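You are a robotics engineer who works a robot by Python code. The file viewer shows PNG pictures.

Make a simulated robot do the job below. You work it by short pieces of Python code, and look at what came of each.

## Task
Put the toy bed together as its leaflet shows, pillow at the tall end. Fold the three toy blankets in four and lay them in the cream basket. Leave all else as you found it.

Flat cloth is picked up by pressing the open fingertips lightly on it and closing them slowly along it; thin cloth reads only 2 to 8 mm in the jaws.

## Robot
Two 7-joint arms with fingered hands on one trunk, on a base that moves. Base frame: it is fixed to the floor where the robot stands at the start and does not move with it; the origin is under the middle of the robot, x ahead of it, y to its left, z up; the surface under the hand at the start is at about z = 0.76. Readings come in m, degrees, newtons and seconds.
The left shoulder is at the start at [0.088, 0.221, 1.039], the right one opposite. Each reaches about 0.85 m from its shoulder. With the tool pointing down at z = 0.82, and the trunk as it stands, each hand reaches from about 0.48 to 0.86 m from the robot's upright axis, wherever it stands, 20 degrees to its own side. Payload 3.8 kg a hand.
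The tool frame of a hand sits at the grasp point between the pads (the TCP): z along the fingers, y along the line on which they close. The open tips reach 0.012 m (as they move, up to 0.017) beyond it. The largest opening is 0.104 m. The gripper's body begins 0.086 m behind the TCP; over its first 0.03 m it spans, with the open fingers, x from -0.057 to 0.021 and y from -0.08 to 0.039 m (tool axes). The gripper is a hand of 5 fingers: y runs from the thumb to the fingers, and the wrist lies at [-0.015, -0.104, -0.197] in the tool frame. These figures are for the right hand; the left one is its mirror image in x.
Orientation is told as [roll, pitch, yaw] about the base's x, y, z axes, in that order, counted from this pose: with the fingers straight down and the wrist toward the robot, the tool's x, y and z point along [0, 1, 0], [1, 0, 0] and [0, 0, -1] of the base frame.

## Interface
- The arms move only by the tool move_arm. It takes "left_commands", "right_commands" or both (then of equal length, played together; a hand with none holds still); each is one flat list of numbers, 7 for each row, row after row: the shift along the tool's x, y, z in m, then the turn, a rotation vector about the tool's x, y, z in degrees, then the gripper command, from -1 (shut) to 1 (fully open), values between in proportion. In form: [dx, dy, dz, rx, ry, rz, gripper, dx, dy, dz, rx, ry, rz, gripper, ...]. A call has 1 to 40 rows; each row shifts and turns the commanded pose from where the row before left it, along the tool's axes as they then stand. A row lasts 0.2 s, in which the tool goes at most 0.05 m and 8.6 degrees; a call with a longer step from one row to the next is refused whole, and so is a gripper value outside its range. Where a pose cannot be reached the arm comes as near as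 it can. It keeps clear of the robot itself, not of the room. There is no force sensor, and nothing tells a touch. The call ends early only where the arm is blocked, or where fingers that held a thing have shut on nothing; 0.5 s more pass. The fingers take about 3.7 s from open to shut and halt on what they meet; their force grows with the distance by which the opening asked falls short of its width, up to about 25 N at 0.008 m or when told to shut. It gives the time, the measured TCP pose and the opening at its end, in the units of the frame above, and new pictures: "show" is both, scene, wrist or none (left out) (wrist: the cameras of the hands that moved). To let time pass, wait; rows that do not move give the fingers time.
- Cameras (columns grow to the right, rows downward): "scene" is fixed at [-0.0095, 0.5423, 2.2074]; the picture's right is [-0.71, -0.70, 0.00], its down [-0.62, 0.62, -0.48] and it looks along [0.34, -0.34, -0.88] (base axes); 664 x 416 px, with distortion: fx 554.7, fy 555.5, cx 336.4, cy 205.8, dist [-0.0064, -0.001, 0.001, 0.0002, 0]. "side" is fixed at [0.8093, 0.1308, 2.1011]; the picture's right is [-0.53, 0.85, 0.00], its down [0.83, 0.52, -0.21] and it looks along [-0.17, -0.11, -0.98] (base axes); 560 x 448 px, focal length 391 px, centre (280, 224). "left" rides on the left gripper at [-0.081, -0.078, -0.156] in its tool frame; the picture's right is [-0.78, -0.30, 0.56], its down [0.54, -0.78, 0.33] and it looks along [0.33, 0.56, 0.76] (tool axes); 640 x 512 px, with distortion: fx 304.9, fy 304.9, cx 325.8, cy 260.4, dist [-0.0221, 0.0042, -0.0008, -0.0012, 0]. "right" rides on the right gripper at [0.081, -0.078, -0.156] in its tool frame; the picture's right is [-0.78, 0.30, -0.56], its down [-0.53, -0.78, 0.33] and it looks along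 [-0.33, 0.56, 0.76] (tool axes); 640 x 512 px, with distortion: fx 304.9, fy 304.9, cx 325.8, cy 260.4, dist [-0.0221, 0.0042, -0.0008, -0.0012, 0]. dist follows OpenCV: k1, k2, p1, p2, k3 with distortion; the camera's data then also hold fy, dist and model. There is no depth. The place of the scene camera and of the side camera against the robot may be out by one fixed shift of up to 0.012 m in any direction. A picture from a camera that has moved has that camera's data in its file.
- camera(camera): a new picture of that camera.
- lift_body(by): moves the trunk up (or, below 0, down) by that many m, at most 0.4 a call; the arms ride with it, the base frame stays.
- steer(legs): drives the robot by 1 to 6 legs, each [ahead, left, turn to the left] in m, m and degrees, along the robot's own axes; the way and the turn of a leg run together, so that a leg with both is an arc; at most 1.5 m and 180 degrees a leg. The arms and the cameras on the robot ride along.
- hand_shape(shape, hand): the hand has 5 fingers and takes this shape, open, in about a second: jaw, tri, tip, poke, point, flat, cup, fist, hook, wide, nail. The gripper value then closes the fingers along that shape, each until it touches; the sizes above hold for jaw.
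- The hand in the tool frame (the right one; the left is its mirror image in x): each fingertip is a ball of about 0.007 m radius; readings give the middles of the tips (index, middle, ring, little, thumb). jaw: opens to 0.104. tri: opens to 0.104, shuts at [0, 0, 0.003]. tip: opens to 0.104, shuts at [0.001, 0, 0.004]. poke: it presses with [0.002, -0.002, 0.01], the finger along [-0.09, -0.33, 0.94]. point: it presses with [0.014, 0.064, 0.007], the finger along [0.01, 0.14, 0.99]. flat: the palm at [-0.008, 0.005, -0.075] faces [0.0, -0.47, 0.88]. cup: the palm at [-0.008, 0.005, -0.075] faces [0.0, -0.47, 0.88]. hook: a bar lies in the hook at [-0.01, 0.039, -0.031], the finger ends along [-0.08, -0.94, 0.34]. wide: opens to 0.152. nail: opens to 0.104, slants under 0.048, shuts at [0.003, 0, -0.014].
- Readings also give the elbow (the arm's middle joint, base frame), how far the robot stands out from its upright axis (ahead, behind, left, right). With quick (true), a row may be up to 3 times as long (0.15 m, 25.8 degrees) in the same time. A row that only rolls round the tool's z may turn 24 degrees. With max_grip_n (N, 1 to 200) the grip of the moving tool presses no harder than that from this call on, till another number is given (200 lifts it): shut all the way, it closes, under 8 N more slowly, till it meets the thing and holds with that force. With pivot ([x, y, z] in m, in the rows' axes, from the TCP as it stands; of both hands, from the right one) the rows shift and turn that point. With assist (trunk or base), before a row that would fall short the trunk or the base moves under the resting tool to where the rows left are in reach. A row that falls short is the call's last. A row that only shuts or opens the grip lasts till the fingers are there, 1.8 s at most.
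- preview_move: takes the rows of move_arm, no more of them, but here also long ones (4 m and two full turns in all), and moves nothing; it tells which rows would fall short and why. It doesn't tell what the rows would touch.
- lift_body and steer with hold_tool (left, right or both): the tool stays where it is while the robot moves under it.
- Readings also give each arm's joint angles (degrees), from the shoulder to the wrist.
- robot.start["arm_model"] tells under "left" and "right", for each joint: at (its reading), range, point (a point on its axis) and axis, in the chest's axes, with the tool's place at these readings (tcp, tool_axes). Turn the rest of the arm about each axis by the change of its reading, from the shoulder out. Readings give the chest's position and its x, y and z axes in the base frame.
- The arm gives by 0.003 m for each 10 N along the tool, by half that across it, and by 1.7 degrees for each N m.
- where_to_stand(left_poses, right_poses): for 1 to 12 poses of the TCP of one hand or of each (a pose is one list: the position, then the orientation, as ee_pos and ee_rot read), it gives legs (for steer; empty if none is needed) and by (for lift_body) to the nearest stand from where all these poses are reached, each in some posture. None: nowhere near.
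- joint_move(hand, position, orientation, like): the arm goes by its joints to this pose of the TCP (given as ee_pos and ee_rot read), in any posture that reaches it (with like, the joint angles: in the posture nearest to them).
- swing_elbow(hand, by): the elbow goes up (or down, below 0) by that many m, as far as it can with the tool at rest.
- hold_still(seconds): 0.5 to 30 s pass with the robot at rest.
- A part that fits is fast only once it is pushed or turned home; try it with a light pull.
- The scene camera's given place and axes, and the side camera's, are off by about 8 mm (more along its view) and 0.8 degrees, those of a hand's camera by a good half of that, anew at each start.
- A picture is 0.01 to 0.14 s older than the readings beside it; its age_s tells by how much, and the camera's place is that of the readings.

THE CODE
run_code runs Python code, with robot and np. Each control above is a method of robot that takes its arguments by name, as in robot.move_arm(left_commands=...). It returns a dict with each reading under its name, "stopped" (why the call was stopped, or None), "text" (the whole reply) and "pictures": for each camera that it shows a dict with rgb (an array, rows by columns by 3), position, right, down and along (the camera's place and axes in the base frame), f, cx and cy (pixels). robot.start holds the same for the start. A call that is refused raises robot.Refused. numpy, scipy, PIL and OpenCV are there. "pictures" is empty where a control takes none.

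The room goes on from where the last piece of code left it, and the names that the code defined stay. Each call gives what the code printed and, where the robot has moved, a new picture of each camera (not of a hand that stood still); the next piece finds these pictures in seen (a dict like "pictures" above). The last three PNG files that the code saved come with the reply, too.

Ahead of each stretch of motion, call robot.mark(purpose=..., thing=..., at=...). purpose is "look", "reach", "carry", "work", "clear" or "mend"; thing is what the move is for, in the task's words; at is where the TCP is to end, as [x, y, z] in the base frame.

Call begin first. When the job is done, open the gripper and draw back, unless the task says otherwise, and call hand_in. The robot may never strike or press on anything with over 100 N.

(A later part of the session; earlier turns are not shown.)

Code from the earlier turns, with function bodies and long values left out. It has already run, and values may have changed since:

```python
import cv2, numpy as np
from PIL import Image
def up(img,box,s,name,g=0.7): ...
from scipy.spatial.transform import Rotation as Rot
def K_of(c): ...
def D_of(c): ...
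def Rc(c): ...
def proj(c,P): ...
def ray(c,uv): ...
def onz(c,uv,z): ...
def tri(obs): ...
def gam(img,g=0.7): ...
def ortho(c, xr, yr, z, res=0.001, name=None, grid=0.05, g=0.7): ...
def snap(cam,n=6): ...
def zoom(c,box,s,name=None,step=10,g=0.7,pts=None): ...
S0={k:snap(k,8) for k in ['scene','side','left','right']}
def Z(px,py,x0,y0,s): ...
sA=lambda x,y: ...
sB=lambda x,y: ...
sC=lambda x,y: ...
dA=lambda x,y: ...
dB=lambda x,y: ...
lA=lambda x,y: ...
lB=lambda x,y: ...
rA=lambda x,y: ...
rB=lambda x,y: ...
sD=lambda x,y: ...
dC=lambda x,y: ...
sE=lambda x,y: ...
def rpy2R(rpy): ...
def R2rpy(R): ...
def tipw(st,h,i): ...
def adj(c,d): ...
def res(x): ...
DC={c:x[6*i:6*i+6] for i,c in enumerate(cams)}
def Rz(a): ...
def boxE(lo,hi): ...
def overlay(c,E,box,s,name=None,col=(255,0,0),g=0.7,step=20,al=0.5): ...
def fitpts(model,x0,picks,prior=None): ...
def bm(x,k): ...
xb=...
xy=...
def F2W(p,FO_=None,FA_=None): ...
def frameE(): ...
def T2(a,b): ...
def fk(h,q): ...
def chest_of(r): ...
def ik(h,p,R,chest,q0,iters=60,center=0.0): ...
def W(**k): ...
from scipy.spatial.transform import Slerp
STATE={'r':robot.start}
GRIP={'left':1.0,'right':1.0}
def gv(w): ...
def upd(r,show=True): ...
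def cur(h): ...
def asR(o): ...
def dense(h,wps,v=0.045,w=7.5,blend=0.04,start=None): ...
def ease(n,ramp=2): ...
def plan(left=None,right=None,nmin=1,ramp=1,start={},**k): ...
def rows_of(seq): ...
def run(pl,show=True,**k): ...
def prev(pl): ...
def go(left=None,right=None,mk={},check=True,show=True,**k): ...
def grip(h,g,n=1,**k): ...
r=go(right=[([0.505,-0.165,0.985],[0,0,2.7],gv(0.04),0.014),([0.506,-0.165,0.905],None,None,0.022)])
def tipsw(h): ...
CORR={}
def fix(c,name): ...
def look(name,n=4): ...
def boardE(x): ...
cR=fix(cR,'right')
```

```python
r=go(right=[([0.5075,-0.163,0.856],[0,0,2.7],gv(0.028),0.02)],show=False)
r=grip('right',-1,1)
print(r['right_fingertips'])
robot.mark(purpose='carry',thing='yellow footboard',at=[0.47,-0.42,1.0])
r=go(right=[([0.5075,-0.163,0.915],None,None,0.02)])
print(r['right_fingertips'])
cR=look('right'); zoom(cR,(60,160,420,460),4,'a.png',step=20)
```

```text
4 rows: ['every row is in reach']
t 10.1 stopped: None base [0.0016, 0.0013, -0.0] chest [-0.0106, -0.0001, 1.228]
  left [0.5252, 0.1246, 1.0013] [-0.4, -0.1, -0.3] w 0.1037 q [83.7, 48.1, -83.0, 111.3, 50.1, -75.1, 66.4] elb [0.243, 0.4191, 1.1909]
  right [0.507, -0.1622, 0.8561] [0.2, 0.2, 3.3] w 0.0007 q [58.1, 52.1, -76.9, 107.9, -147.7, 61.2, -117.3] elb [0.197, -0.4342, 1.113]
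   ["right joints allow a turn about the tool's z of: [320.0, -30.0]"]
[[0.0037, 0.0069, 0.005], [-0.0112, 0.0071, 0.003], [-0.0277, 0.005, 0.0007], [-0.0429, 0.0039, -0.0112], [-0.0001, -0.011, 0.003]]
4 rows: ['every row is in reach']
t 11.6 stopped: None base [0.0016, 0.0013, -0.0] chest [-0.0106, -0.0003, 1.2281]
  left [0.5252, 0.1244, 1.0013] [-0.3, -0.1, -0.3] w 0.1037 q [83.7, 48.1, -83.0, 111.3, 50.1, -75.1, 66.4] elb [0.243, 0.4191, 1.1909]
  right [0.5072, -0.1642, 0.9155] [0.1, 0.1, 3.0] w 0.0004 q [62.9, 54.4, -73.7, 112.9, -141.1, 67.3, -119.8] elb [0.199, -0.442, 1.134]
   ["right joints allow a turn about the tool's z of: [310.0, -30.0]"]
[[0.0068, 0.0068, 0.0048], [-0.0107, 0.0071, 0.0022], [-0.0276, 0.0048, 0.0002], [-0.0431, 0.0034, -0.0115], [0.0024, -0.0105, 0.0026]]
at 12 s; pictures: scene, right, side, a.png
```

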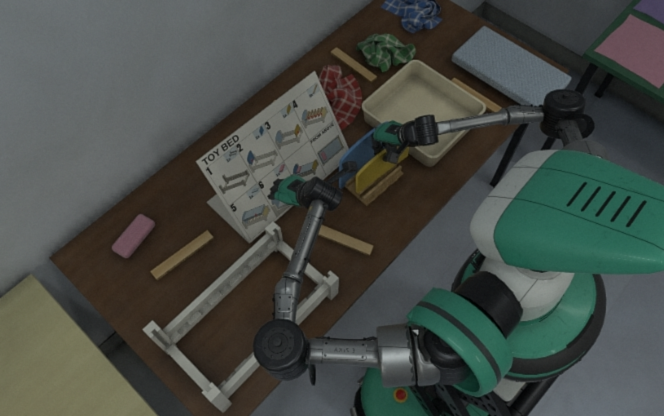

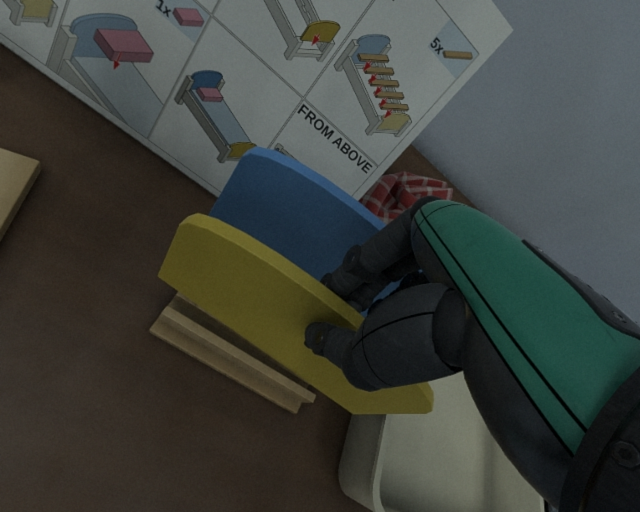

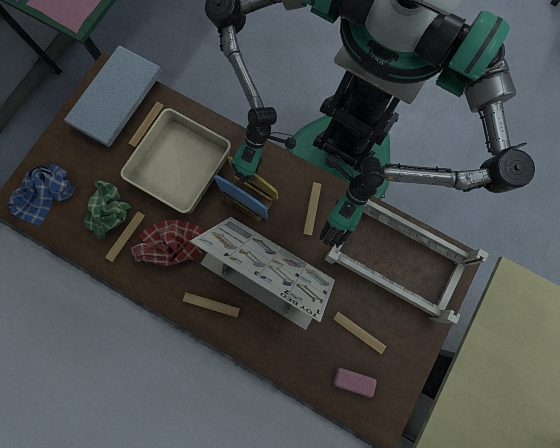

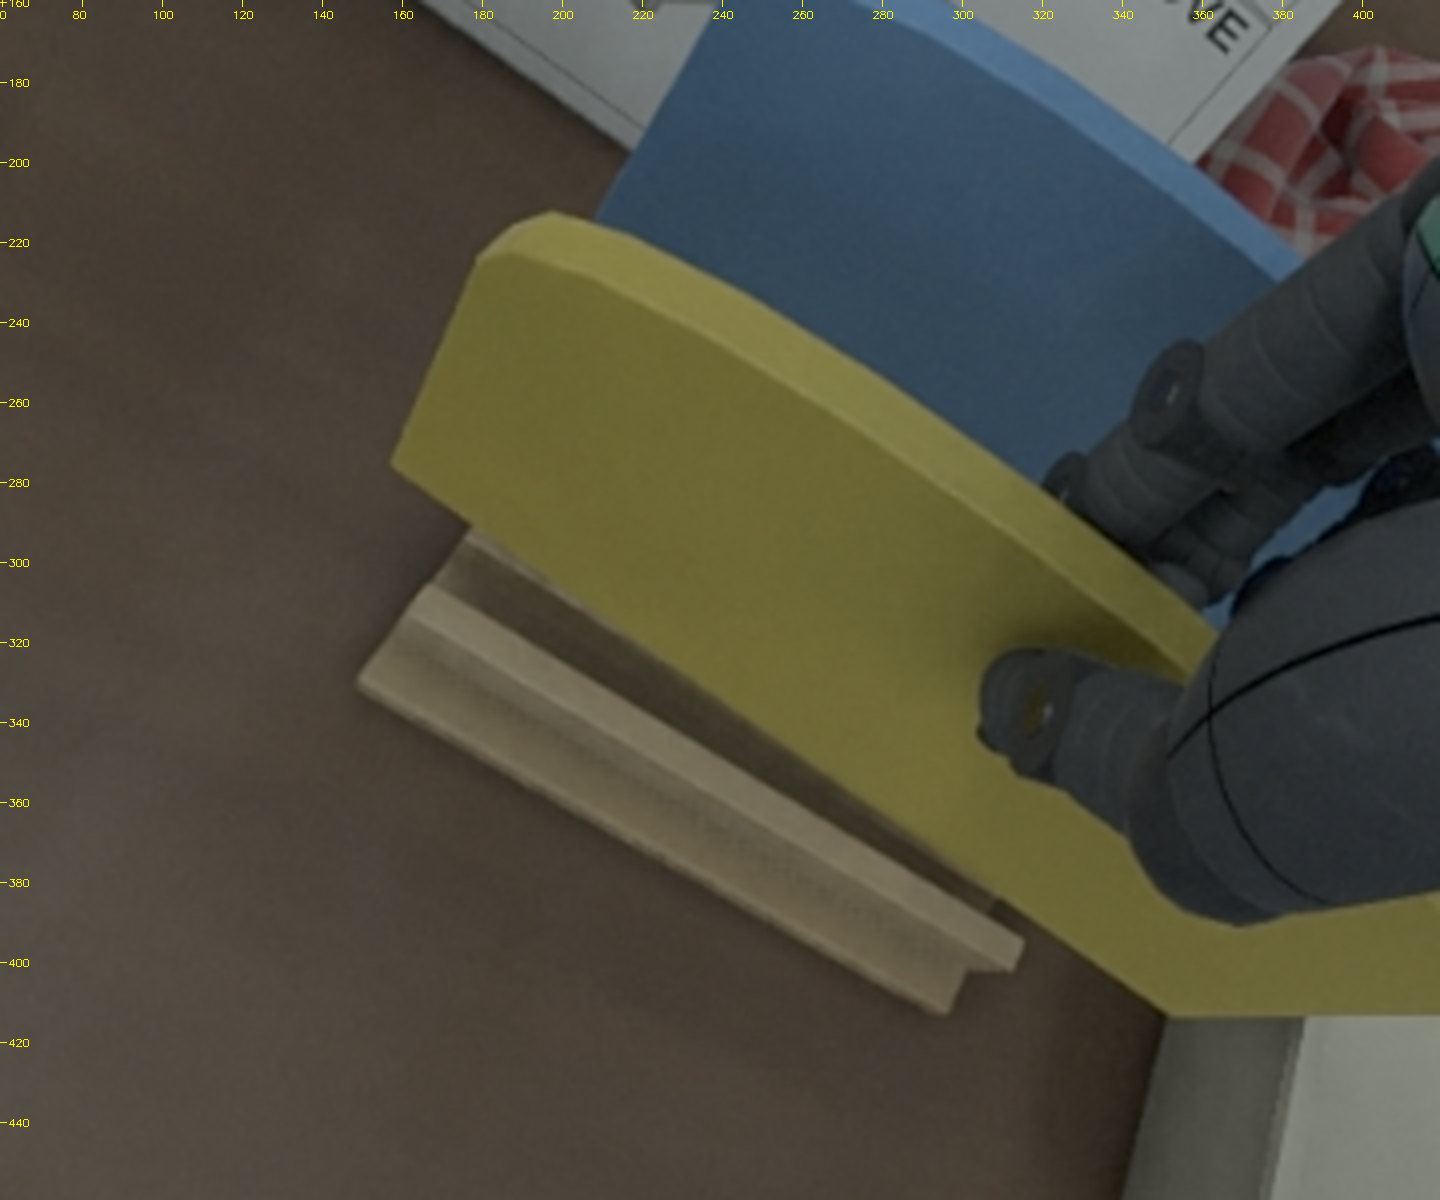

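```python
cL=look('left');cS=look('scene',6);cD=look('side',6)
zoom(cR,(140,120,460,430),4,'a.png',step=20)
zoom(cD,(200,140,300,235),10,'b.png')
zoom(cS,(320,100,420,215),9,'c.png')
```

```text
at 12 s; pictures: a.png, b.png, c.png
```

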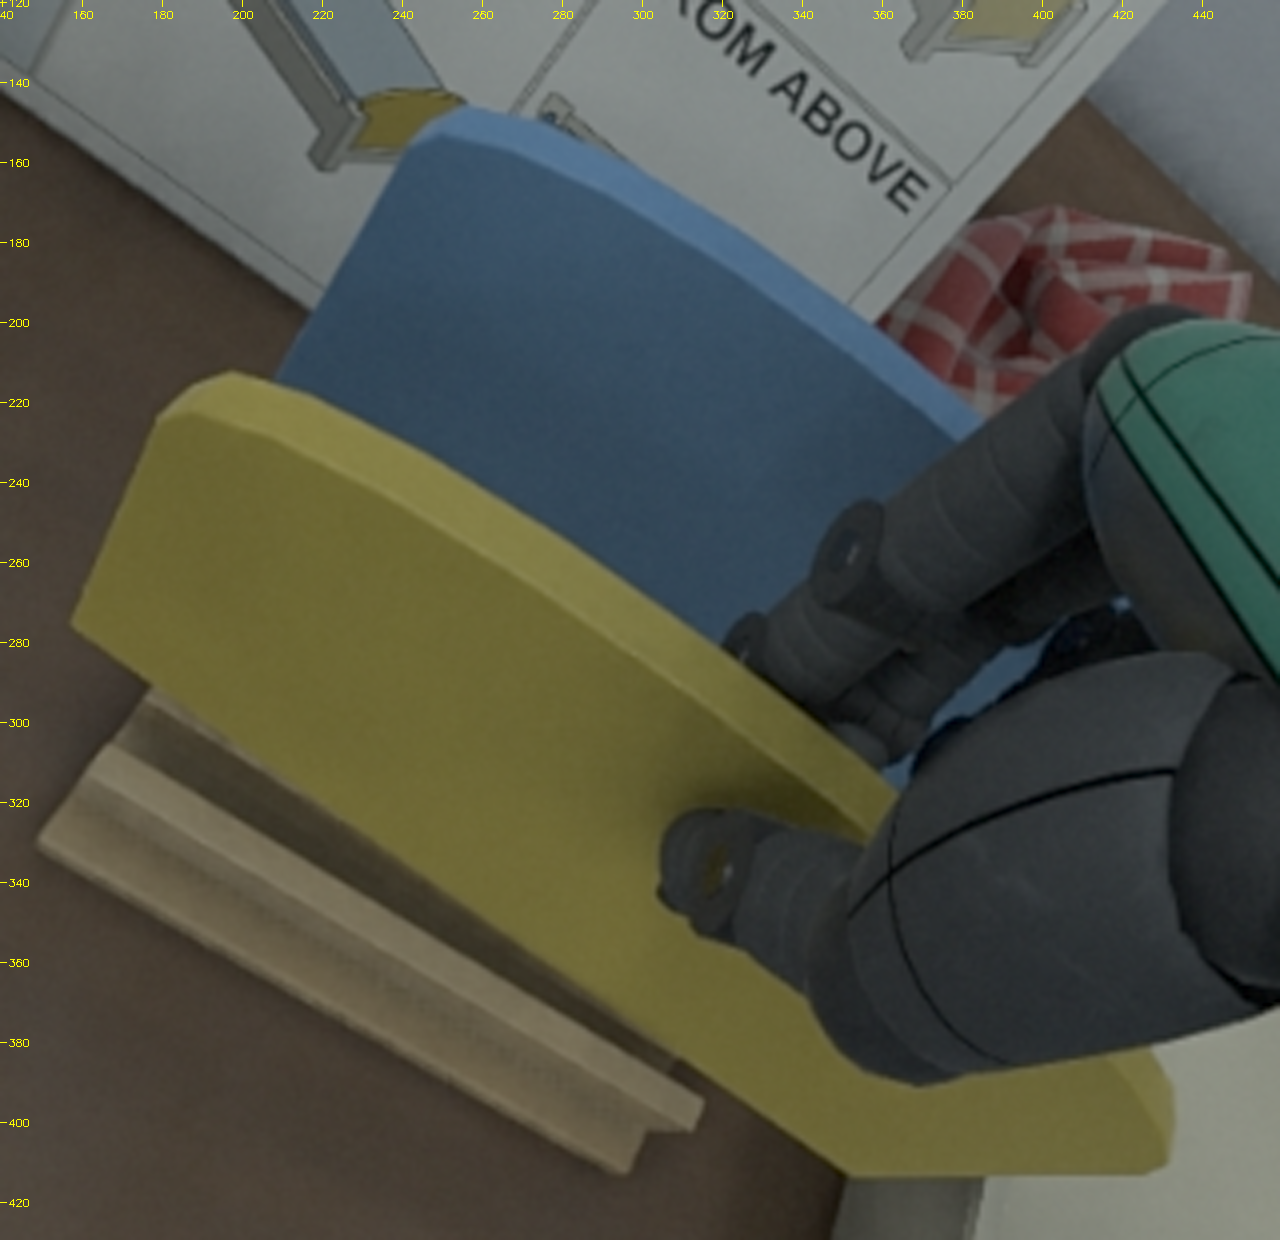

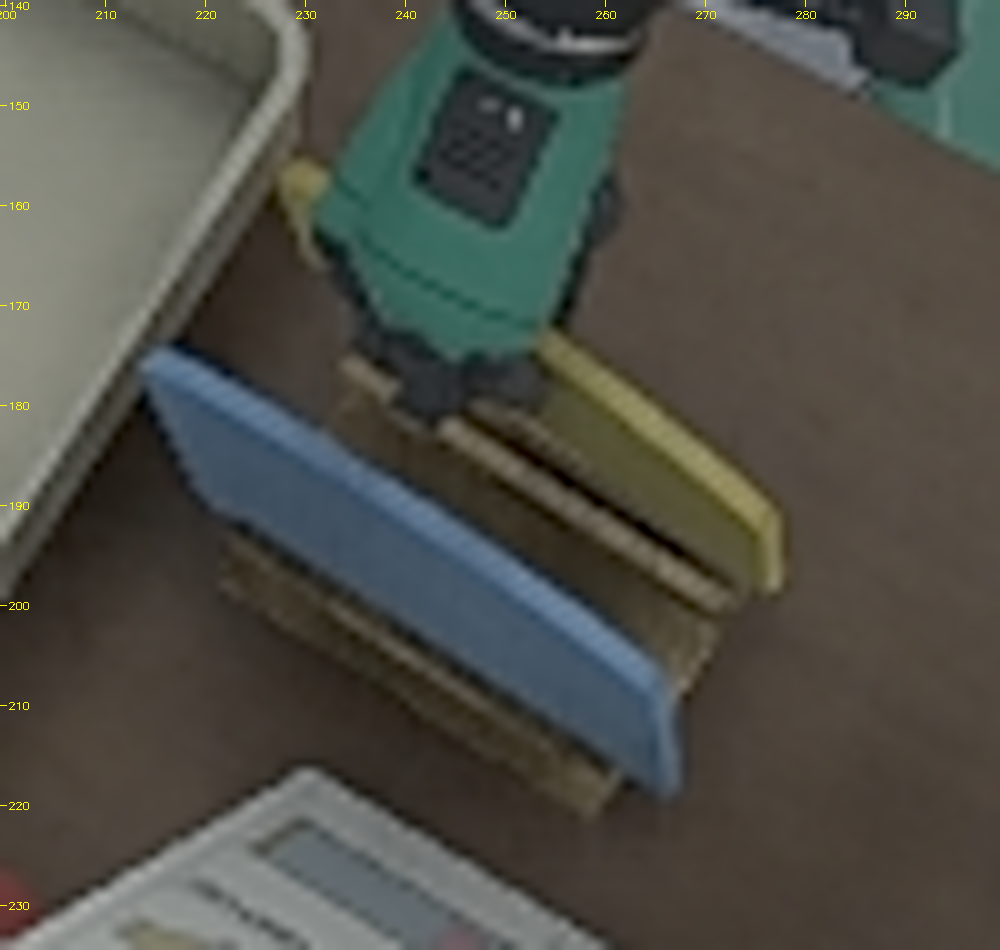

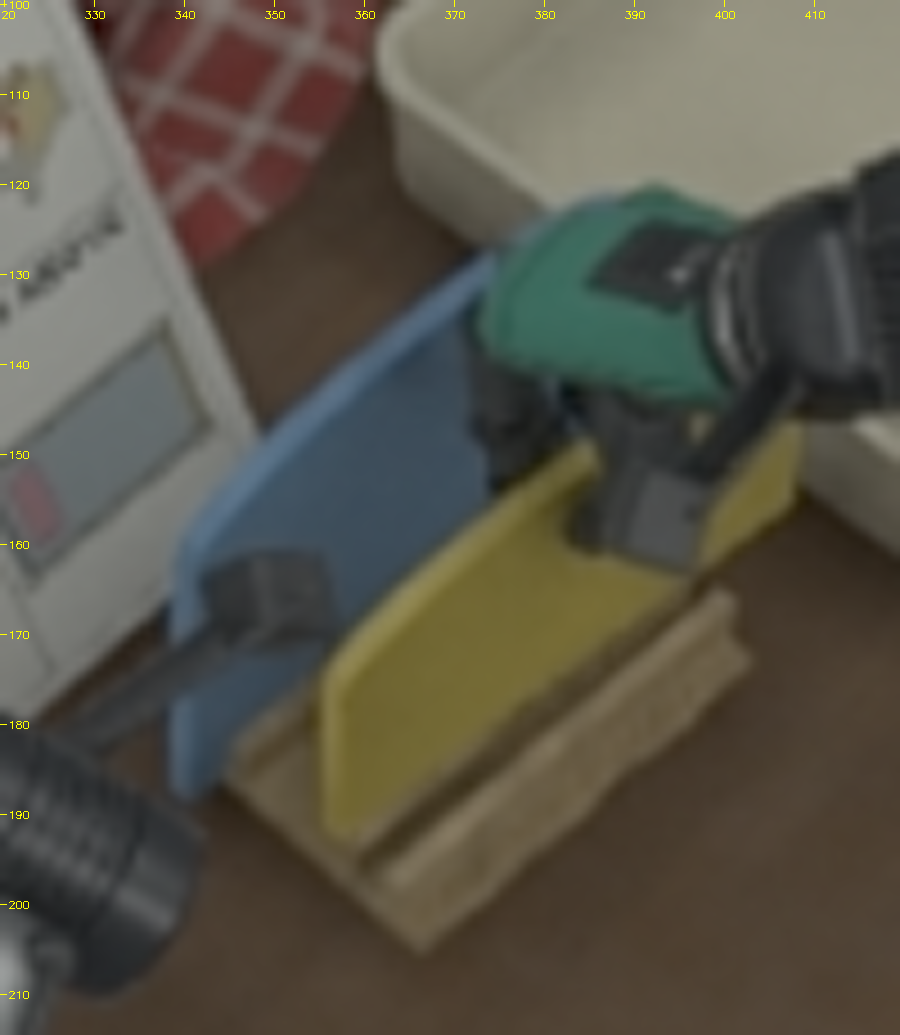

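```python
a_=lambda x,y:Z(x,y,140,120,4); b_=lambda x,y:Z(x,y,200,140,10); c_=lambda x,y:Z(x,y,320,100,9)
# full board pose: x=[cx,cy,zb,yaw,lean,roll,W,t,h]
def bm6(x,k): return np.array(x[:3])+Rot.from_euler('xyz',[x[5],x[4],x[3]],degrees=True).as_matrix()@np.array([k[0]*x[7]/2,k[1]*x[6]/2,k[2]*x[8]])
pk=[(cR,(-1,1,0),a_(69,623)),(cR,(-1,1,1),a_(157,418)),(cR,(-1,-1,0),a_(848,1177)),(cR,(-1,-1,1),a_(1148,1174)),(cD,(1,1,0),b_(772,597)),(cS,(-1,1,0),c_(345,840)),(cS,(-1,-1,0),c_(797,505))]
x_,e=fitpts(bm6,[.5,-.165,.83,-8,0,0,.197,.01,.08],pk,lambda x:[(x[7]-.01)/.0003,(x[6]-.198)/.002,(x[8]-.08)/.002]); print(x_.round(4),e.round(1))
x1_,e=fitpts(bm6,[.5,-.165,.83,-8,0,0,.197,.01,.08],pk[:4],lambda x:[(x[7]-.01)/.0003,(x[6]-.198)/.0002,(x[8]-.08)/.002]); print(x1_.round(4),e.round(1))
pk=[(cR,(-1,1,1),a_(408,150)),(cD,(1,1,0),b_(672,800)),(cD,(1,-1,0),b_(210,508)),(cD,(1,-1,1),b_(138,368)),(cS,(-1,1,0),c_(190,800)),(cS,(1,1,0),c_(170,785))]
xb2,e=fitpts(bm6,[.58,-.165,.775,0,0,0,.197,.01,.14],pk,lambda x:[(x[7]-.01)/.0003,(x[6]-.198)/.002,(x[8]-.14)/.002,x[5]/.2,(x[2]-.7747)/.001]); print(xb2.round(4),e.round(1))
pl=plan(left=[([0.565,-0.15,0.995],[0,0,0],gv(0.045)),([0.576,-0.165,0.96],None,None)],right=[([0.49,-0.2,0.96],None,None),([0.46,-0.47,1.0],[0,0,20],None)]); prev(pl)
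prev(plan(left=[([0.576,-0.165,0.995],[0,0,0],gv(0.045)),([0.576,-0.165,0.91],None,None)],right=[([0.49,-0.2,0.96],None,None),([0.46,-0.47,1.0],[0,0,20],None)]))
```

```text
[ 0.5013 -0.1661  0.8318 -5.0234  2.5458 -0.5554  0.1976  0.01    0.0811] [-0.2  0.3  0.2 -0.2  0.9 -0.2 -0.5  0.3  0.3 -0.3 -0.5  0.3 -0.2  0.1
  0.  -0.2  0.6]
[ 0.5014 -0.1662  0.8314 -5.0002  2.5513 -0.5032  0.198   0.01    0.0813] [-0.3  0.3  0.2 -0.2  0.8 -0.3 -0.5  0.3 -0.  -0.   0.6]
[ 0.5771 -0.167   0.7746 -0.1408 -0.6053  0.0258  0.1974  0.01    0.14  ] [-0.1 -0.1 -0.  -0.5 -0.7 -0.5  0.1  0.2 -0.   0.  -0.2 -0.4 -0.  -0.3
  0.   0.1 -0.1]
9 rows: ['right hand would fall short: row 7, 8, 9 (row 7: joint 7 at its end (1 is at the shoulder); short by 0.02 m and 1.0 degrees; another posture of the arm reaches the last pose; with assist the robot looks for a place from which the rows are in reach)']
10 rows: ['right hand would fall short: row 8, 9, 10 (row 8: joint 7 at its end (1 is at the shoulder); short by 0.026 m and 2.0 degrees; another posture of the arm reaches the last pose; with assist the robot looks for a place from which the rows are in reach)']
at 12 s; pictures: scene, side
```

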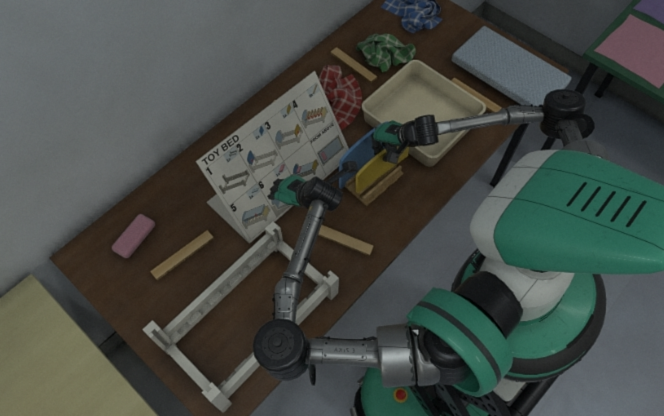

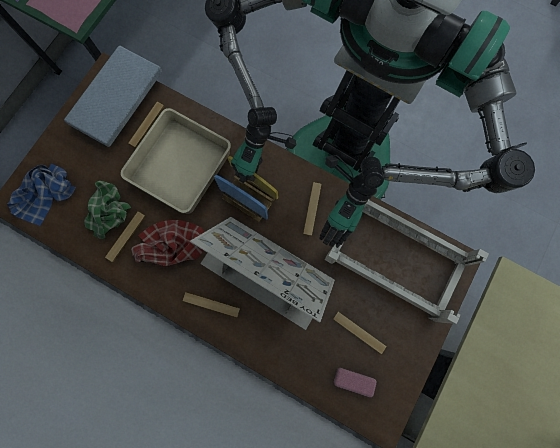

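```python
pR,RRr=cur('right')
def pose_of(x): return np.array(x[:3]),Rot.from_euler('xyz',[x[5],x[4],x[3]],degrees=True).as_matrix()
pb,Rb=pose_of(x1_); YEL=(RRr.T@(pb-pR),RRr.T@Rb); print(YEL)
robot.mark(purpose='reach',thing='blue headboard',at=[0.576,-0.169,0.913])
r=upd(robot.hand_shape(shape='tri',hand='left'),False); print(r['left_fingertips'])
r=go(left=[([0.56,-0.08,1.0],[0,0,0],gv(0.042),0.03),([0.5755,-0.169,1.0],None,None,0.025),([0.5755,-0.169,0.962],None,None,0.02)],right=[([0.495,-0.19,0.955],None,None),([0.45,-0.46,0.99],[0,0,-30],None),([0.45,-0.47,0.99],[0,0,-45],None)])
print(r['left_fingertips'])
cL=look('left'); overlay(cL,boardE(np.r_[xb2[:5],xb2[6:]]),(100,60,640,512),2,'a.png',step=40)
```

```text
(array([-0.00186032, -0.00572414,  0.08414056]), array([[-0.13911272,  0.99026745,  0.00424527],
       [ 0.98936223,  0.13879882,  0.04355773],
       [ 0.04254456,  0.01025955, -0.99904189]]))
[[-0.0084, 0.0579, 0.0032], [0.0095, 0.059, 0.0043], [0.025, -0.0075, -0.0521], [0.036, -0.0082, -0.0546], [0.0002, -0.0587, 0.0016]]
14 rows: ['every row is in reach']
t 15.8 stopped: None base [0.0016, 0.0013, -0.0] chest [-0.0108, -0.0003, 1.2296]
  left [0.5758, -0.1691, 0.9617] [0.1, -0.1, -0.3] w 0.0418 q [83.4, -12.5, -87.4, 51.9, 44.5, -72.8, 70.3] elb [0.3028, 0.1292, 1.179]
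  right [0.4501, -0.4699, 0.99] [0.2, -0.1, -45.2] w 0.0 q [61.3, 90.5, -64.4, 114.6, -128.9, 72.5, -102.7] elb [0.056, -0.5131, 1.225]
   ["left joints allow a turn about the tool's z of: [80.0, -20.0]", "right joints allow a turn about the tool's z of: [300.0, -40.0]"]
[[-0.0091, 0.0277, 0.004], [0.0094, 0.0275, 0.0042], [0.0252, -0.0067, -0.055], [0.0357, -0.0079, -0.0621], [0.0002, -0.0287, 0.0031]]
at 16 s; pictures: scene, right, left, side, a.png
```

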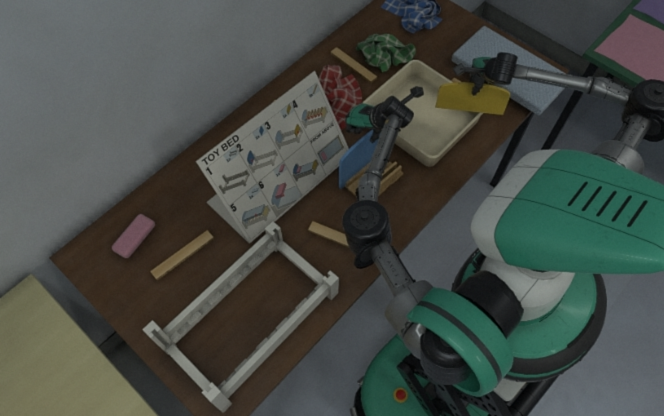

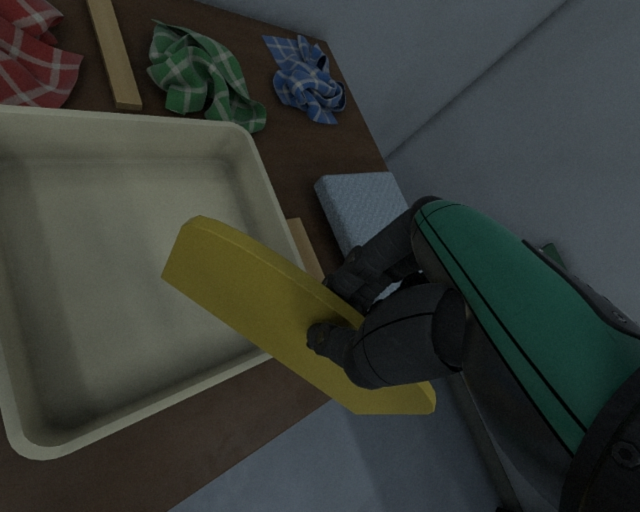

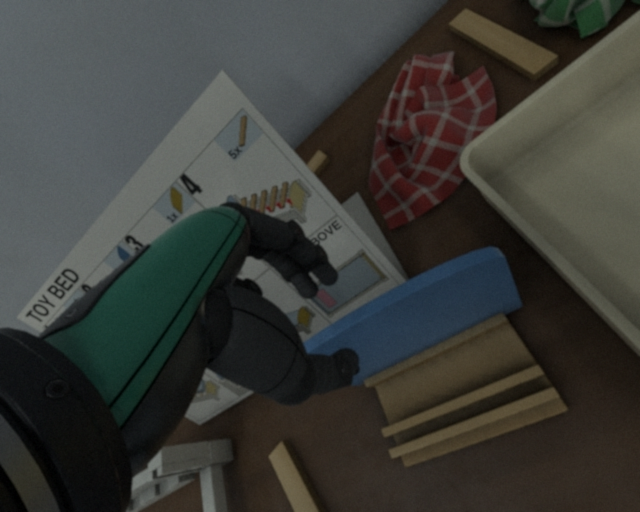

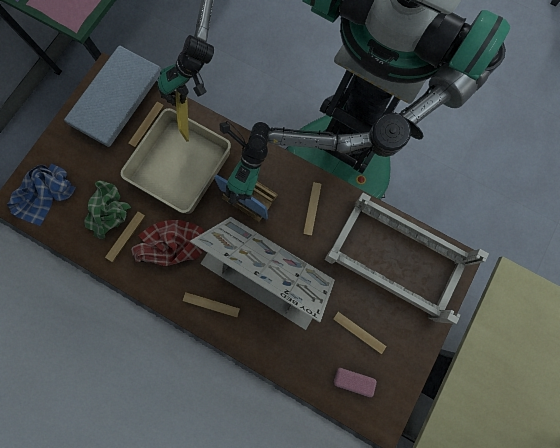

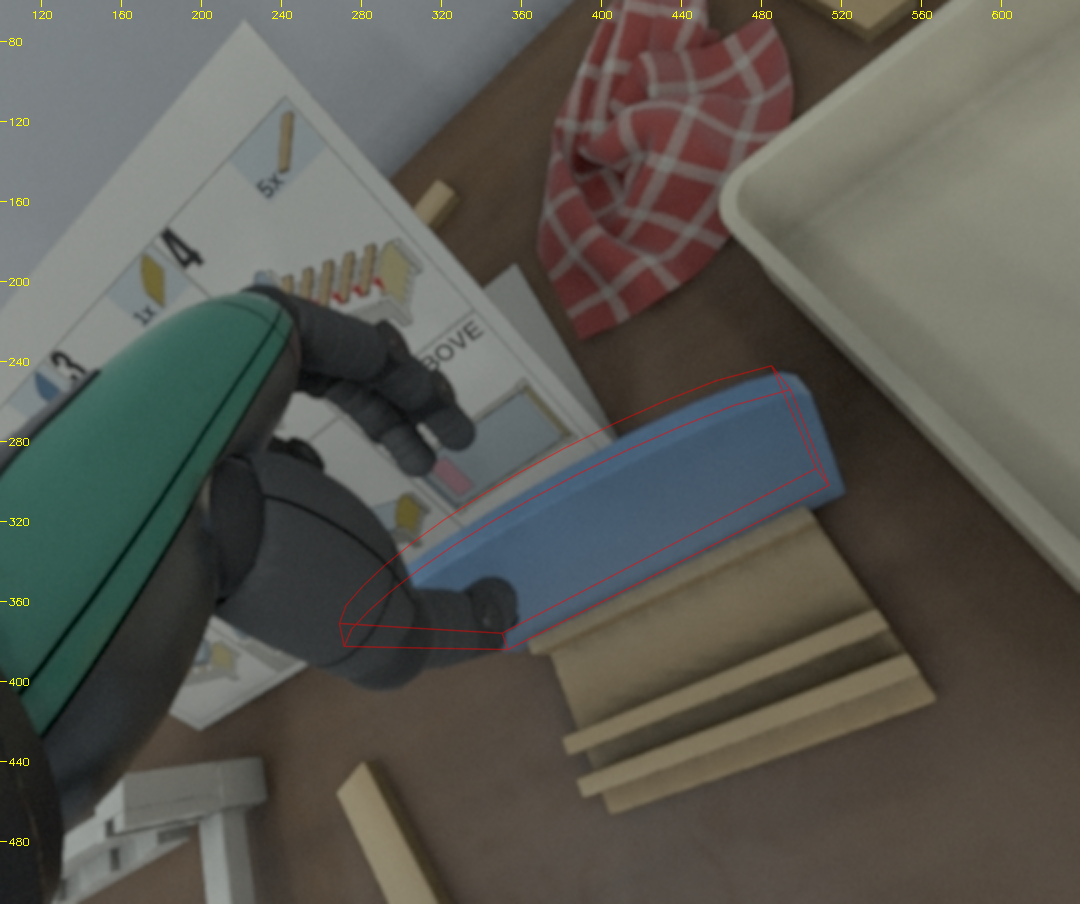

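```python
r=go(left=[([0.573,-0.170,0.910],[0,0,-0.5],gv(0.028),0.02)],show=False)
r=grip('left',-1,1); print(r['left_fingertips'])
robot.mark(purpose='carry',thing='blue headboard',at=[0.454,0.574,1.07])
r=go(left=[([0.573,-0.170,0.97],None,None,0.02)]); print(r['left_fingertips'],r['right_fingertips'])
cL=look('left'); zoom(cL,(200,140,560,460),4,'a.png',step=20)
```

```text
4 rows: ['every row is in reach']
t 19.5 stopped: None base [0.0016, 0.0013, -0.0] chest [-0.0104, -0.0003, 1.2296]
  left [0.5725, -0.1697, 0.9106] [0.0, -0.1, -0.2] w 0.0007 q [78.4, -13.7, -89.7, 48.8, 40.7, -68.6, 72.1] elb [0.2959, 0.1232, 1.1541]
  right [0.4504, -0.4697, 0.9898] [0.1, -0.1, -45.1] w 0.0 q [61.3, 90.5, -64.4, 114.6, -128.9, 72.5, -102.8] elb [0.056, -0.5131, 1.225]
   ["left joints allow a turn about the tool's z of: [70.0, -10.0]"]
[[-0.0132, 0.0052, 0.0026], [0.0057, 0.0081, 0.0031], [0.0252, -0.0038, -0.0663], [0.0362, -0.0064, -0.0713], [0.0007, -0.0115, 0.0032]]
4 rows: ['every row is in reach']
t 20.9 stopped: None base [0.0016, 0.0013, -0.0] chest [-0.0105, -0.0003, 1.2299]
  left [0.573, -0.1698, 0.9705] [0.1, -0.1, -0.3] w 0.0032 q [84.2, -12.0, -87.0, 53.4, 44.8, -74.0, 70.6] elb [0.3052, 0.1311, 1.183]
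  right [0.4504, -0.4697, 0.9897] [0.1, -0.1, -45.1] w 0.0 q [61.3, 90.5, -64.5, 114.6, -128.9, 72.4, -102.8] elb [0.056, -0.5131, 1.225]
   ["left joints allow a turn about the tool's z of: [80.0, -20.0]"]
[[-0.0054, 0.009, 0.0042], [0.0106, 0.0062, 0.002], [0.0252, -0.0038, -0.0663], [0.0374, -0.0049, -0.071], [-0.0018, -0.0098, 0.0021]] [[0.0058, 0.0075, 0.0048], [-0.0108, 0.0075, 0.0036], [-0.0268, 0.0041, -0.0003], [-0.0431, 0.0028, -0.012], [-0.0003, -0.0107, 0.0035]]
at 21 s; pictures: scene, left, side, a.png
```

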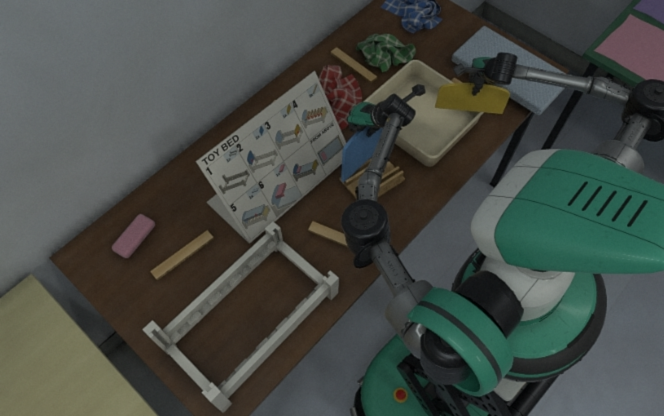

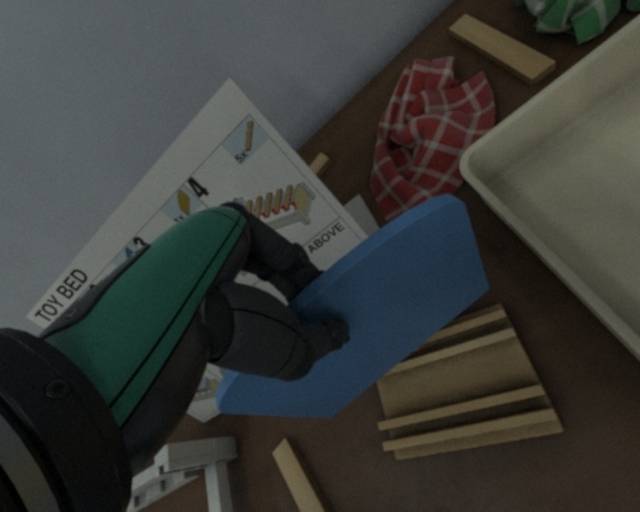

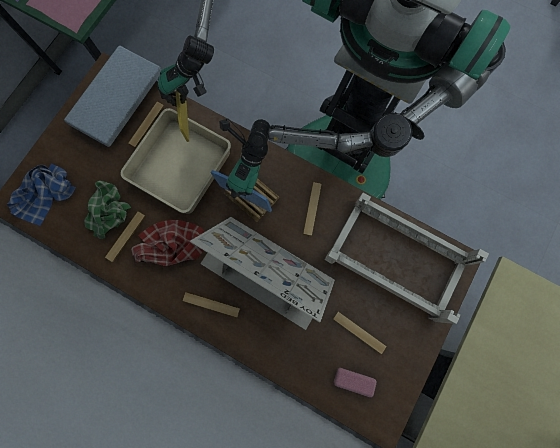

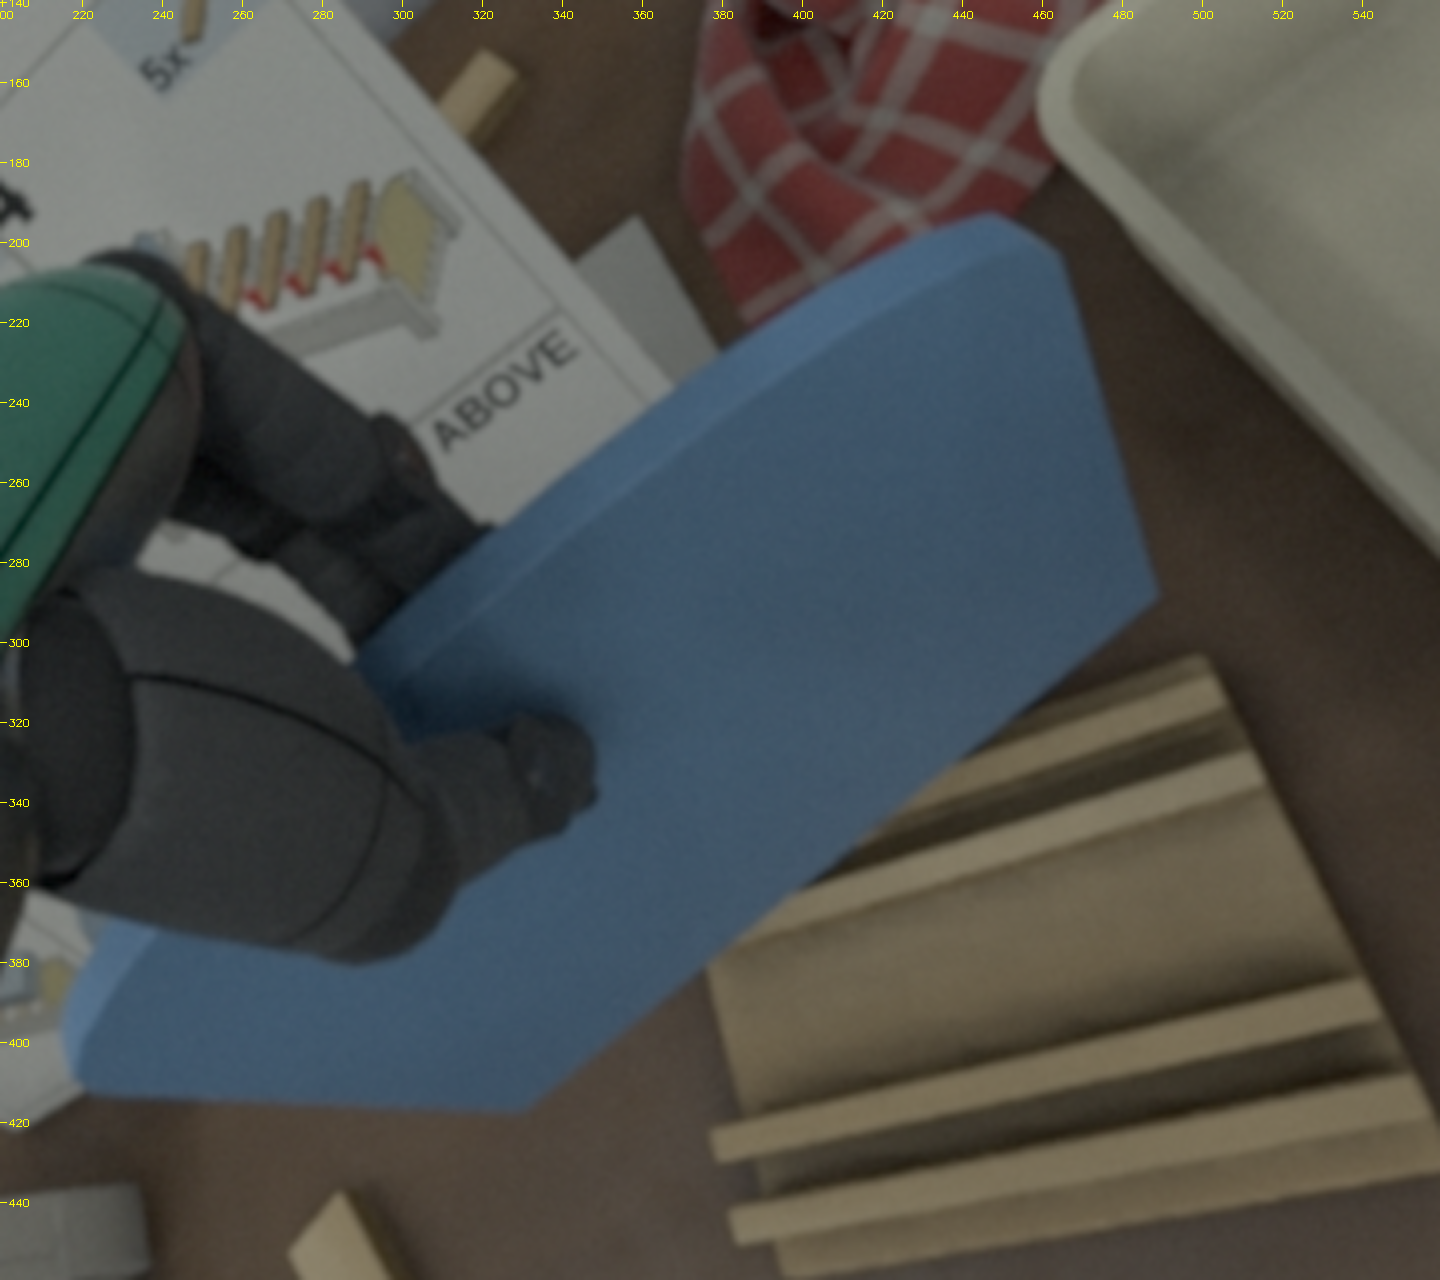

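```python
cS=look('scene',4);cD=look('side',4)
print('button',tri([(cS,(399,396)),(cD,(361,180))]))
print('leg foot',onz(cS,(494,186),0),onz(cS,(524,122),0.7))
a=ortho(cD,(-0.4,0.6),(-0.6,0.6),0.17,0.002,None,0.1);b=ortho(cS,(-0.4,0.6),(-0.6,0.6),0.17,0.002,None,0.1)
Image.fromarray(np.hstack([a,b])).save('a.png')
def chest_at(bx,by,hd,ch=None):
    r=STATE['r']; cp,cRm=chest_of(r); x,y,a=r['robot x, y, heading']
    lp=Rz(-a)@(cp-[x,y,0]); lR=Rz(-a)@cRm
    if ch is not None: lp,lR=ch
    return Rz(hd)@lp+[bx,by,0],Rz(hd)@lR
def sim(h,poses,chest,q0=None,n=6,pr=True):
    q=np.array(STATE['r'][h+'_joint angles'] if q0 is None else q0,float); cp,cRm=chest
    p,R,_,_=fk(h,q); p=cRm@p+cp; R=cRm@R; out=[]
    for P,O in poses:
        O=asR(O); sl=Slerp([0,1],Rot.from_matrix([R,O]))
        for s in np.linspace(0,1,n+1)[1:]:
            q,e,ea,pts=ik(h,p+(np.array(P)-p)*s,sl(s).as_matrix(),chest,q,30,center=0.1)
        p,R=np.array(P,float),O; out.append((q,e,ea,pts))
        if pr: print(h,np.round(P,3),R2rpy(O).round(0),'q',q.round(0),'err',round(e,4),round(ea,1),'elb',pts[3].round(2),'wr',pts[5].round(2))
    return out
ch=chest_at(0.04,0.35,0)
sim('left',[([.454,.574,1.08],[0,0,-97]),([.454,.574,.93],[0,0,-97])],ch);
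sim('right',[([.472,.184,.98],[0,0,-78]),([.472,.184,.875],[0,0,-78])],ch);
```

```text
button (array([0.07404896, 0.14180722, 0.24807382]), [[0.3, -0.1], [0.1, 0.2]])
leg foot [ 0.39794087 -0.91179689  0.        ] [ 0.35092622 -0.72369217  0.7       ]
left [0.454 0.574 1.08 ] [  0.   0. -97.] q [ 80.  68. -66. 104. 120. -84. -61.] err 0.0 0.0 elb [0.2  0.83 1.21] wr [0.48 0.68 1.28]
left [0.454 0.574 0.93 ] [  0.   0. -97.] q [ 63.  67. -69. 101. 112. -70. -72.] err 0.0 0.0 elb [0.19 0.83 1.17] wr [0.48 0.68 1.13]
right [0.472 0.184 0.98 ] [  0.   0. -78.] q [ 109.   33. -114.  111. -100.  104.  -27.] err 0.0 0.0 elb [ 0.32 -0.01  1.28] wr [0.44 0.28 1.18]
right [0.472 0.184 0.875] [  0.   0. -78.] q [  98.   28. -121.  104. -109.   95.  -23.] err 0.0 0.0 elb [0.34 0.01 1.23] wr [0.44 0.28 1.07]
at 21 s; pictures: a.png
```

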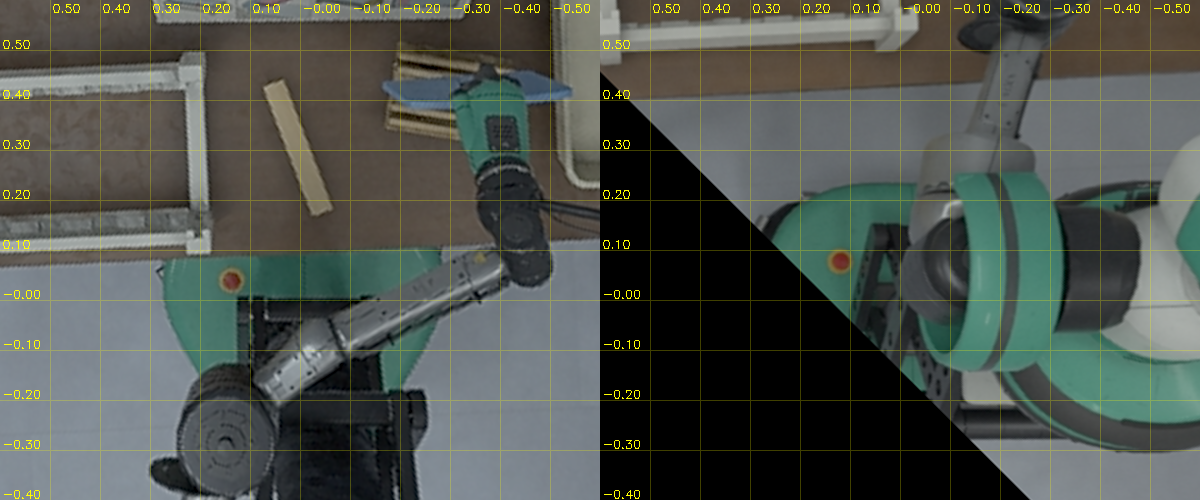

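```python
robot.mark(purpose='carry',thing='blue headboard and yellow footboard',at=[0.454,0.574,1.075])
r=go(left=[([0.52,-0.10,1.05],[0,0,-20],None),([0.414,0.224,1.08],[0,0,-97],None)],right=[([0.43,-0.27,1.02],[0,0,-72],None)],v=0.035,w=6,show=False)
r=upd(robot.steer(legs=[[0.04,0.35,0]]))
cL=look('left');cR=look('right');cS=look('scene');cD=look('side')
overlay(cL,F2W(frameE()),(180,140,620,512),3,'a.png',al=0.3)
```

```text
18 rows: ['every row is in reach']
t 28.2 stopped: None base [0.0429, 0.3495, -0.0] chest [0.0281, 0.3489, 1.2306]
  left [0.4525, 0.5734, 1.0786] [-0.2, -0.4, -96.9] w 0.0018 q [77.9, 68.2, -63.6, 104.1, 120.0, -84.6, -60.5] elb [0.1989, 0.8321, 1.2051]
  right [0.4696, 0.0795, 1.0207] [-0.1, -0.2, -71.9] w 0.0 q [90.8, 58.1, -88.6, 121.1, -120.1, 115.2, -51.5] elb [0.2469, -0.1039, 1.22]
at 28 s; pictures: scene, right, left, side, a.png
```

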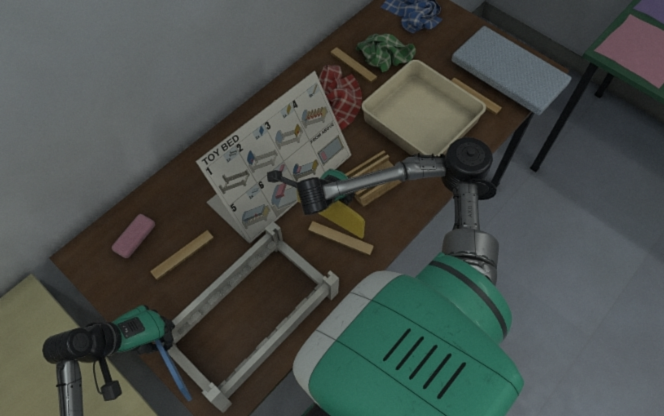

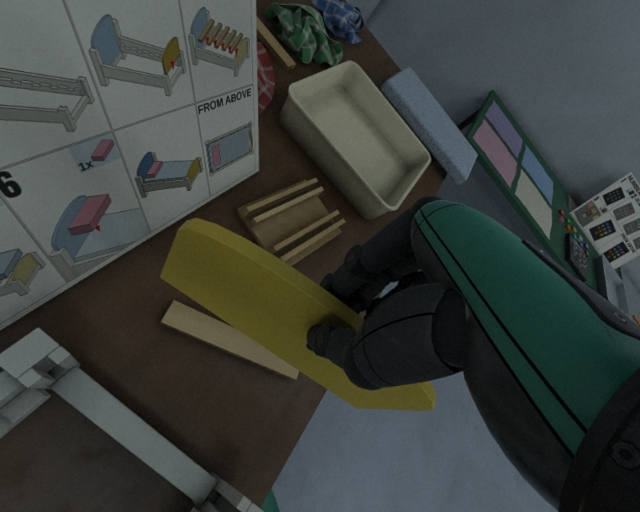

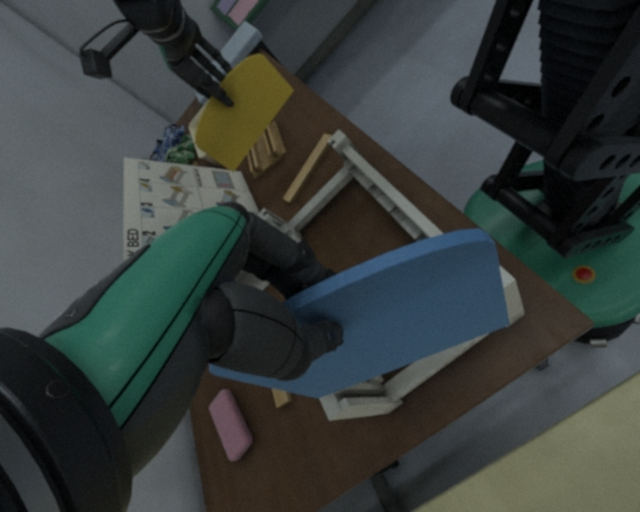

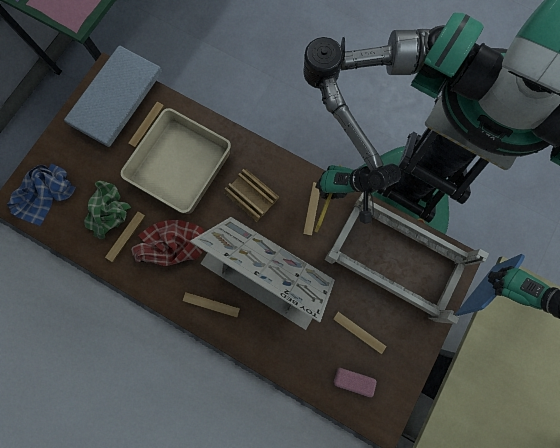

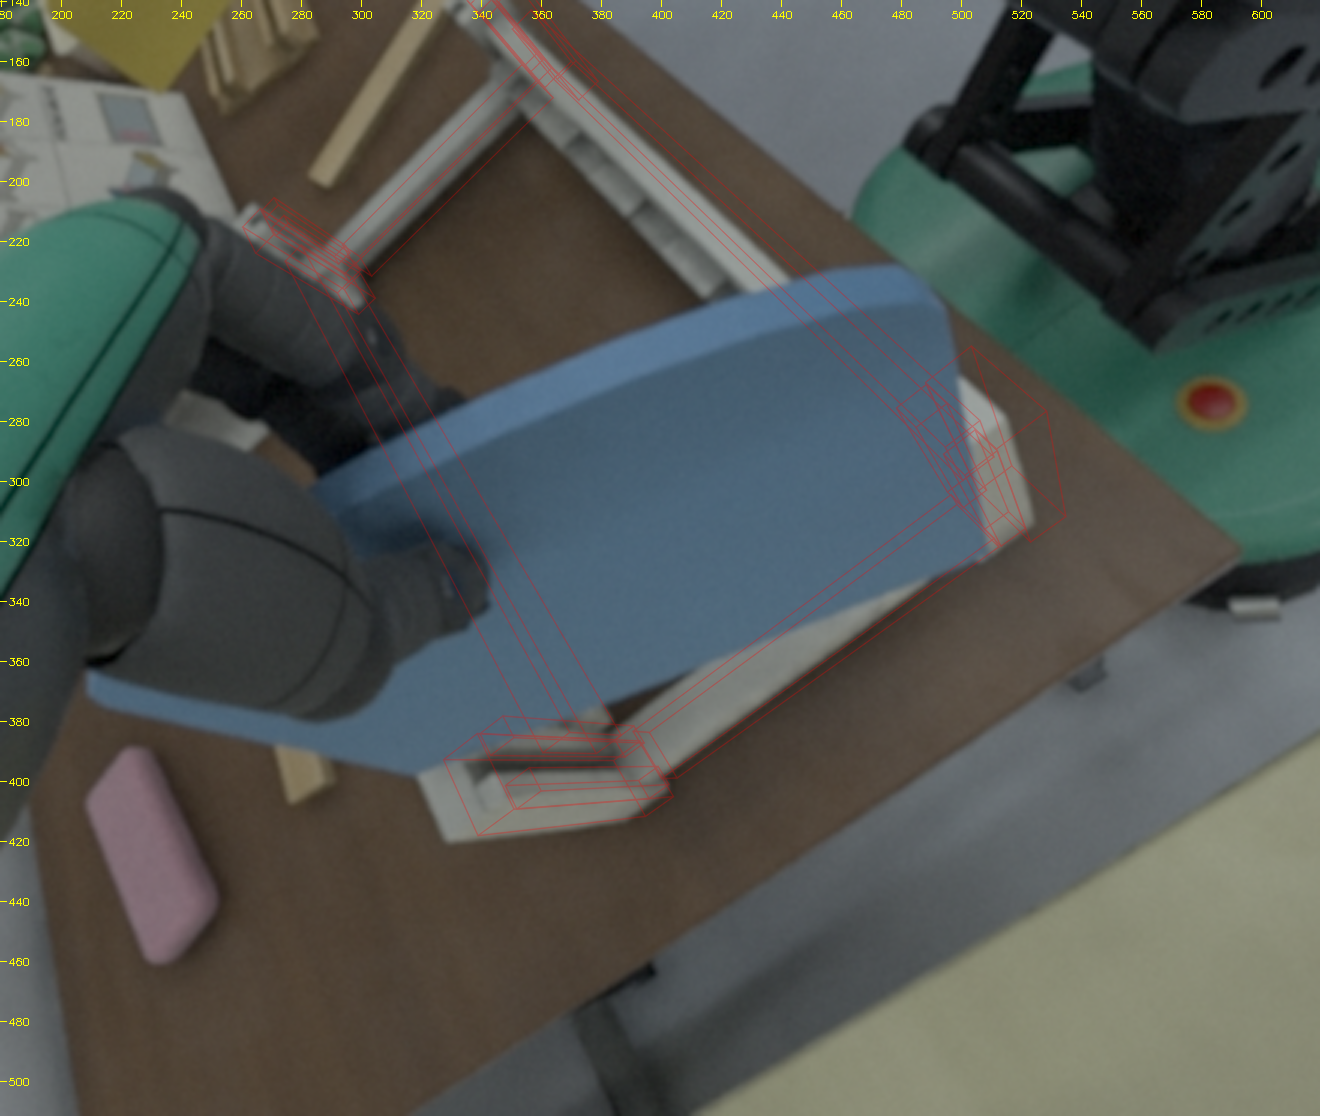

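```python
print(STATE['r']['left_fingertips'])
ims=[robot.camera(camera='left') for i in range(4)]
print([i['text'][:80] for i in ims])
print([np.abs(cv2.GaussianBlur(ims[0]['pictures']['left']['rgb'].astype(np.float32)-i['pictures']['left']['rgb'],(0,0),1.5)).max() for i in ims])
zoom(cL,(190,200,550,440),4,'a.png',step=20)
zoom(cD,(420,230,560,345),8,'b.png')
zoom(cS,(110,295,250,416),8,'c.png')
```

```text
[[-0.0082, 0.0089, 0.0041], [0.0112, 0.0088, 0.0039], [0.0252, -0.0038, -0.0663], [0.0374, -0.0049, -0.071], [0.0027, -0.0099, 0.0029]]
['taken', 'taken', 'taken', 'taken']
[np.float32(0.0), np.float32(5.959284), np.float32(3.9487772), np.float32(12.641078)]
at 28 s; pictures: a.png, b.png, c.png
```

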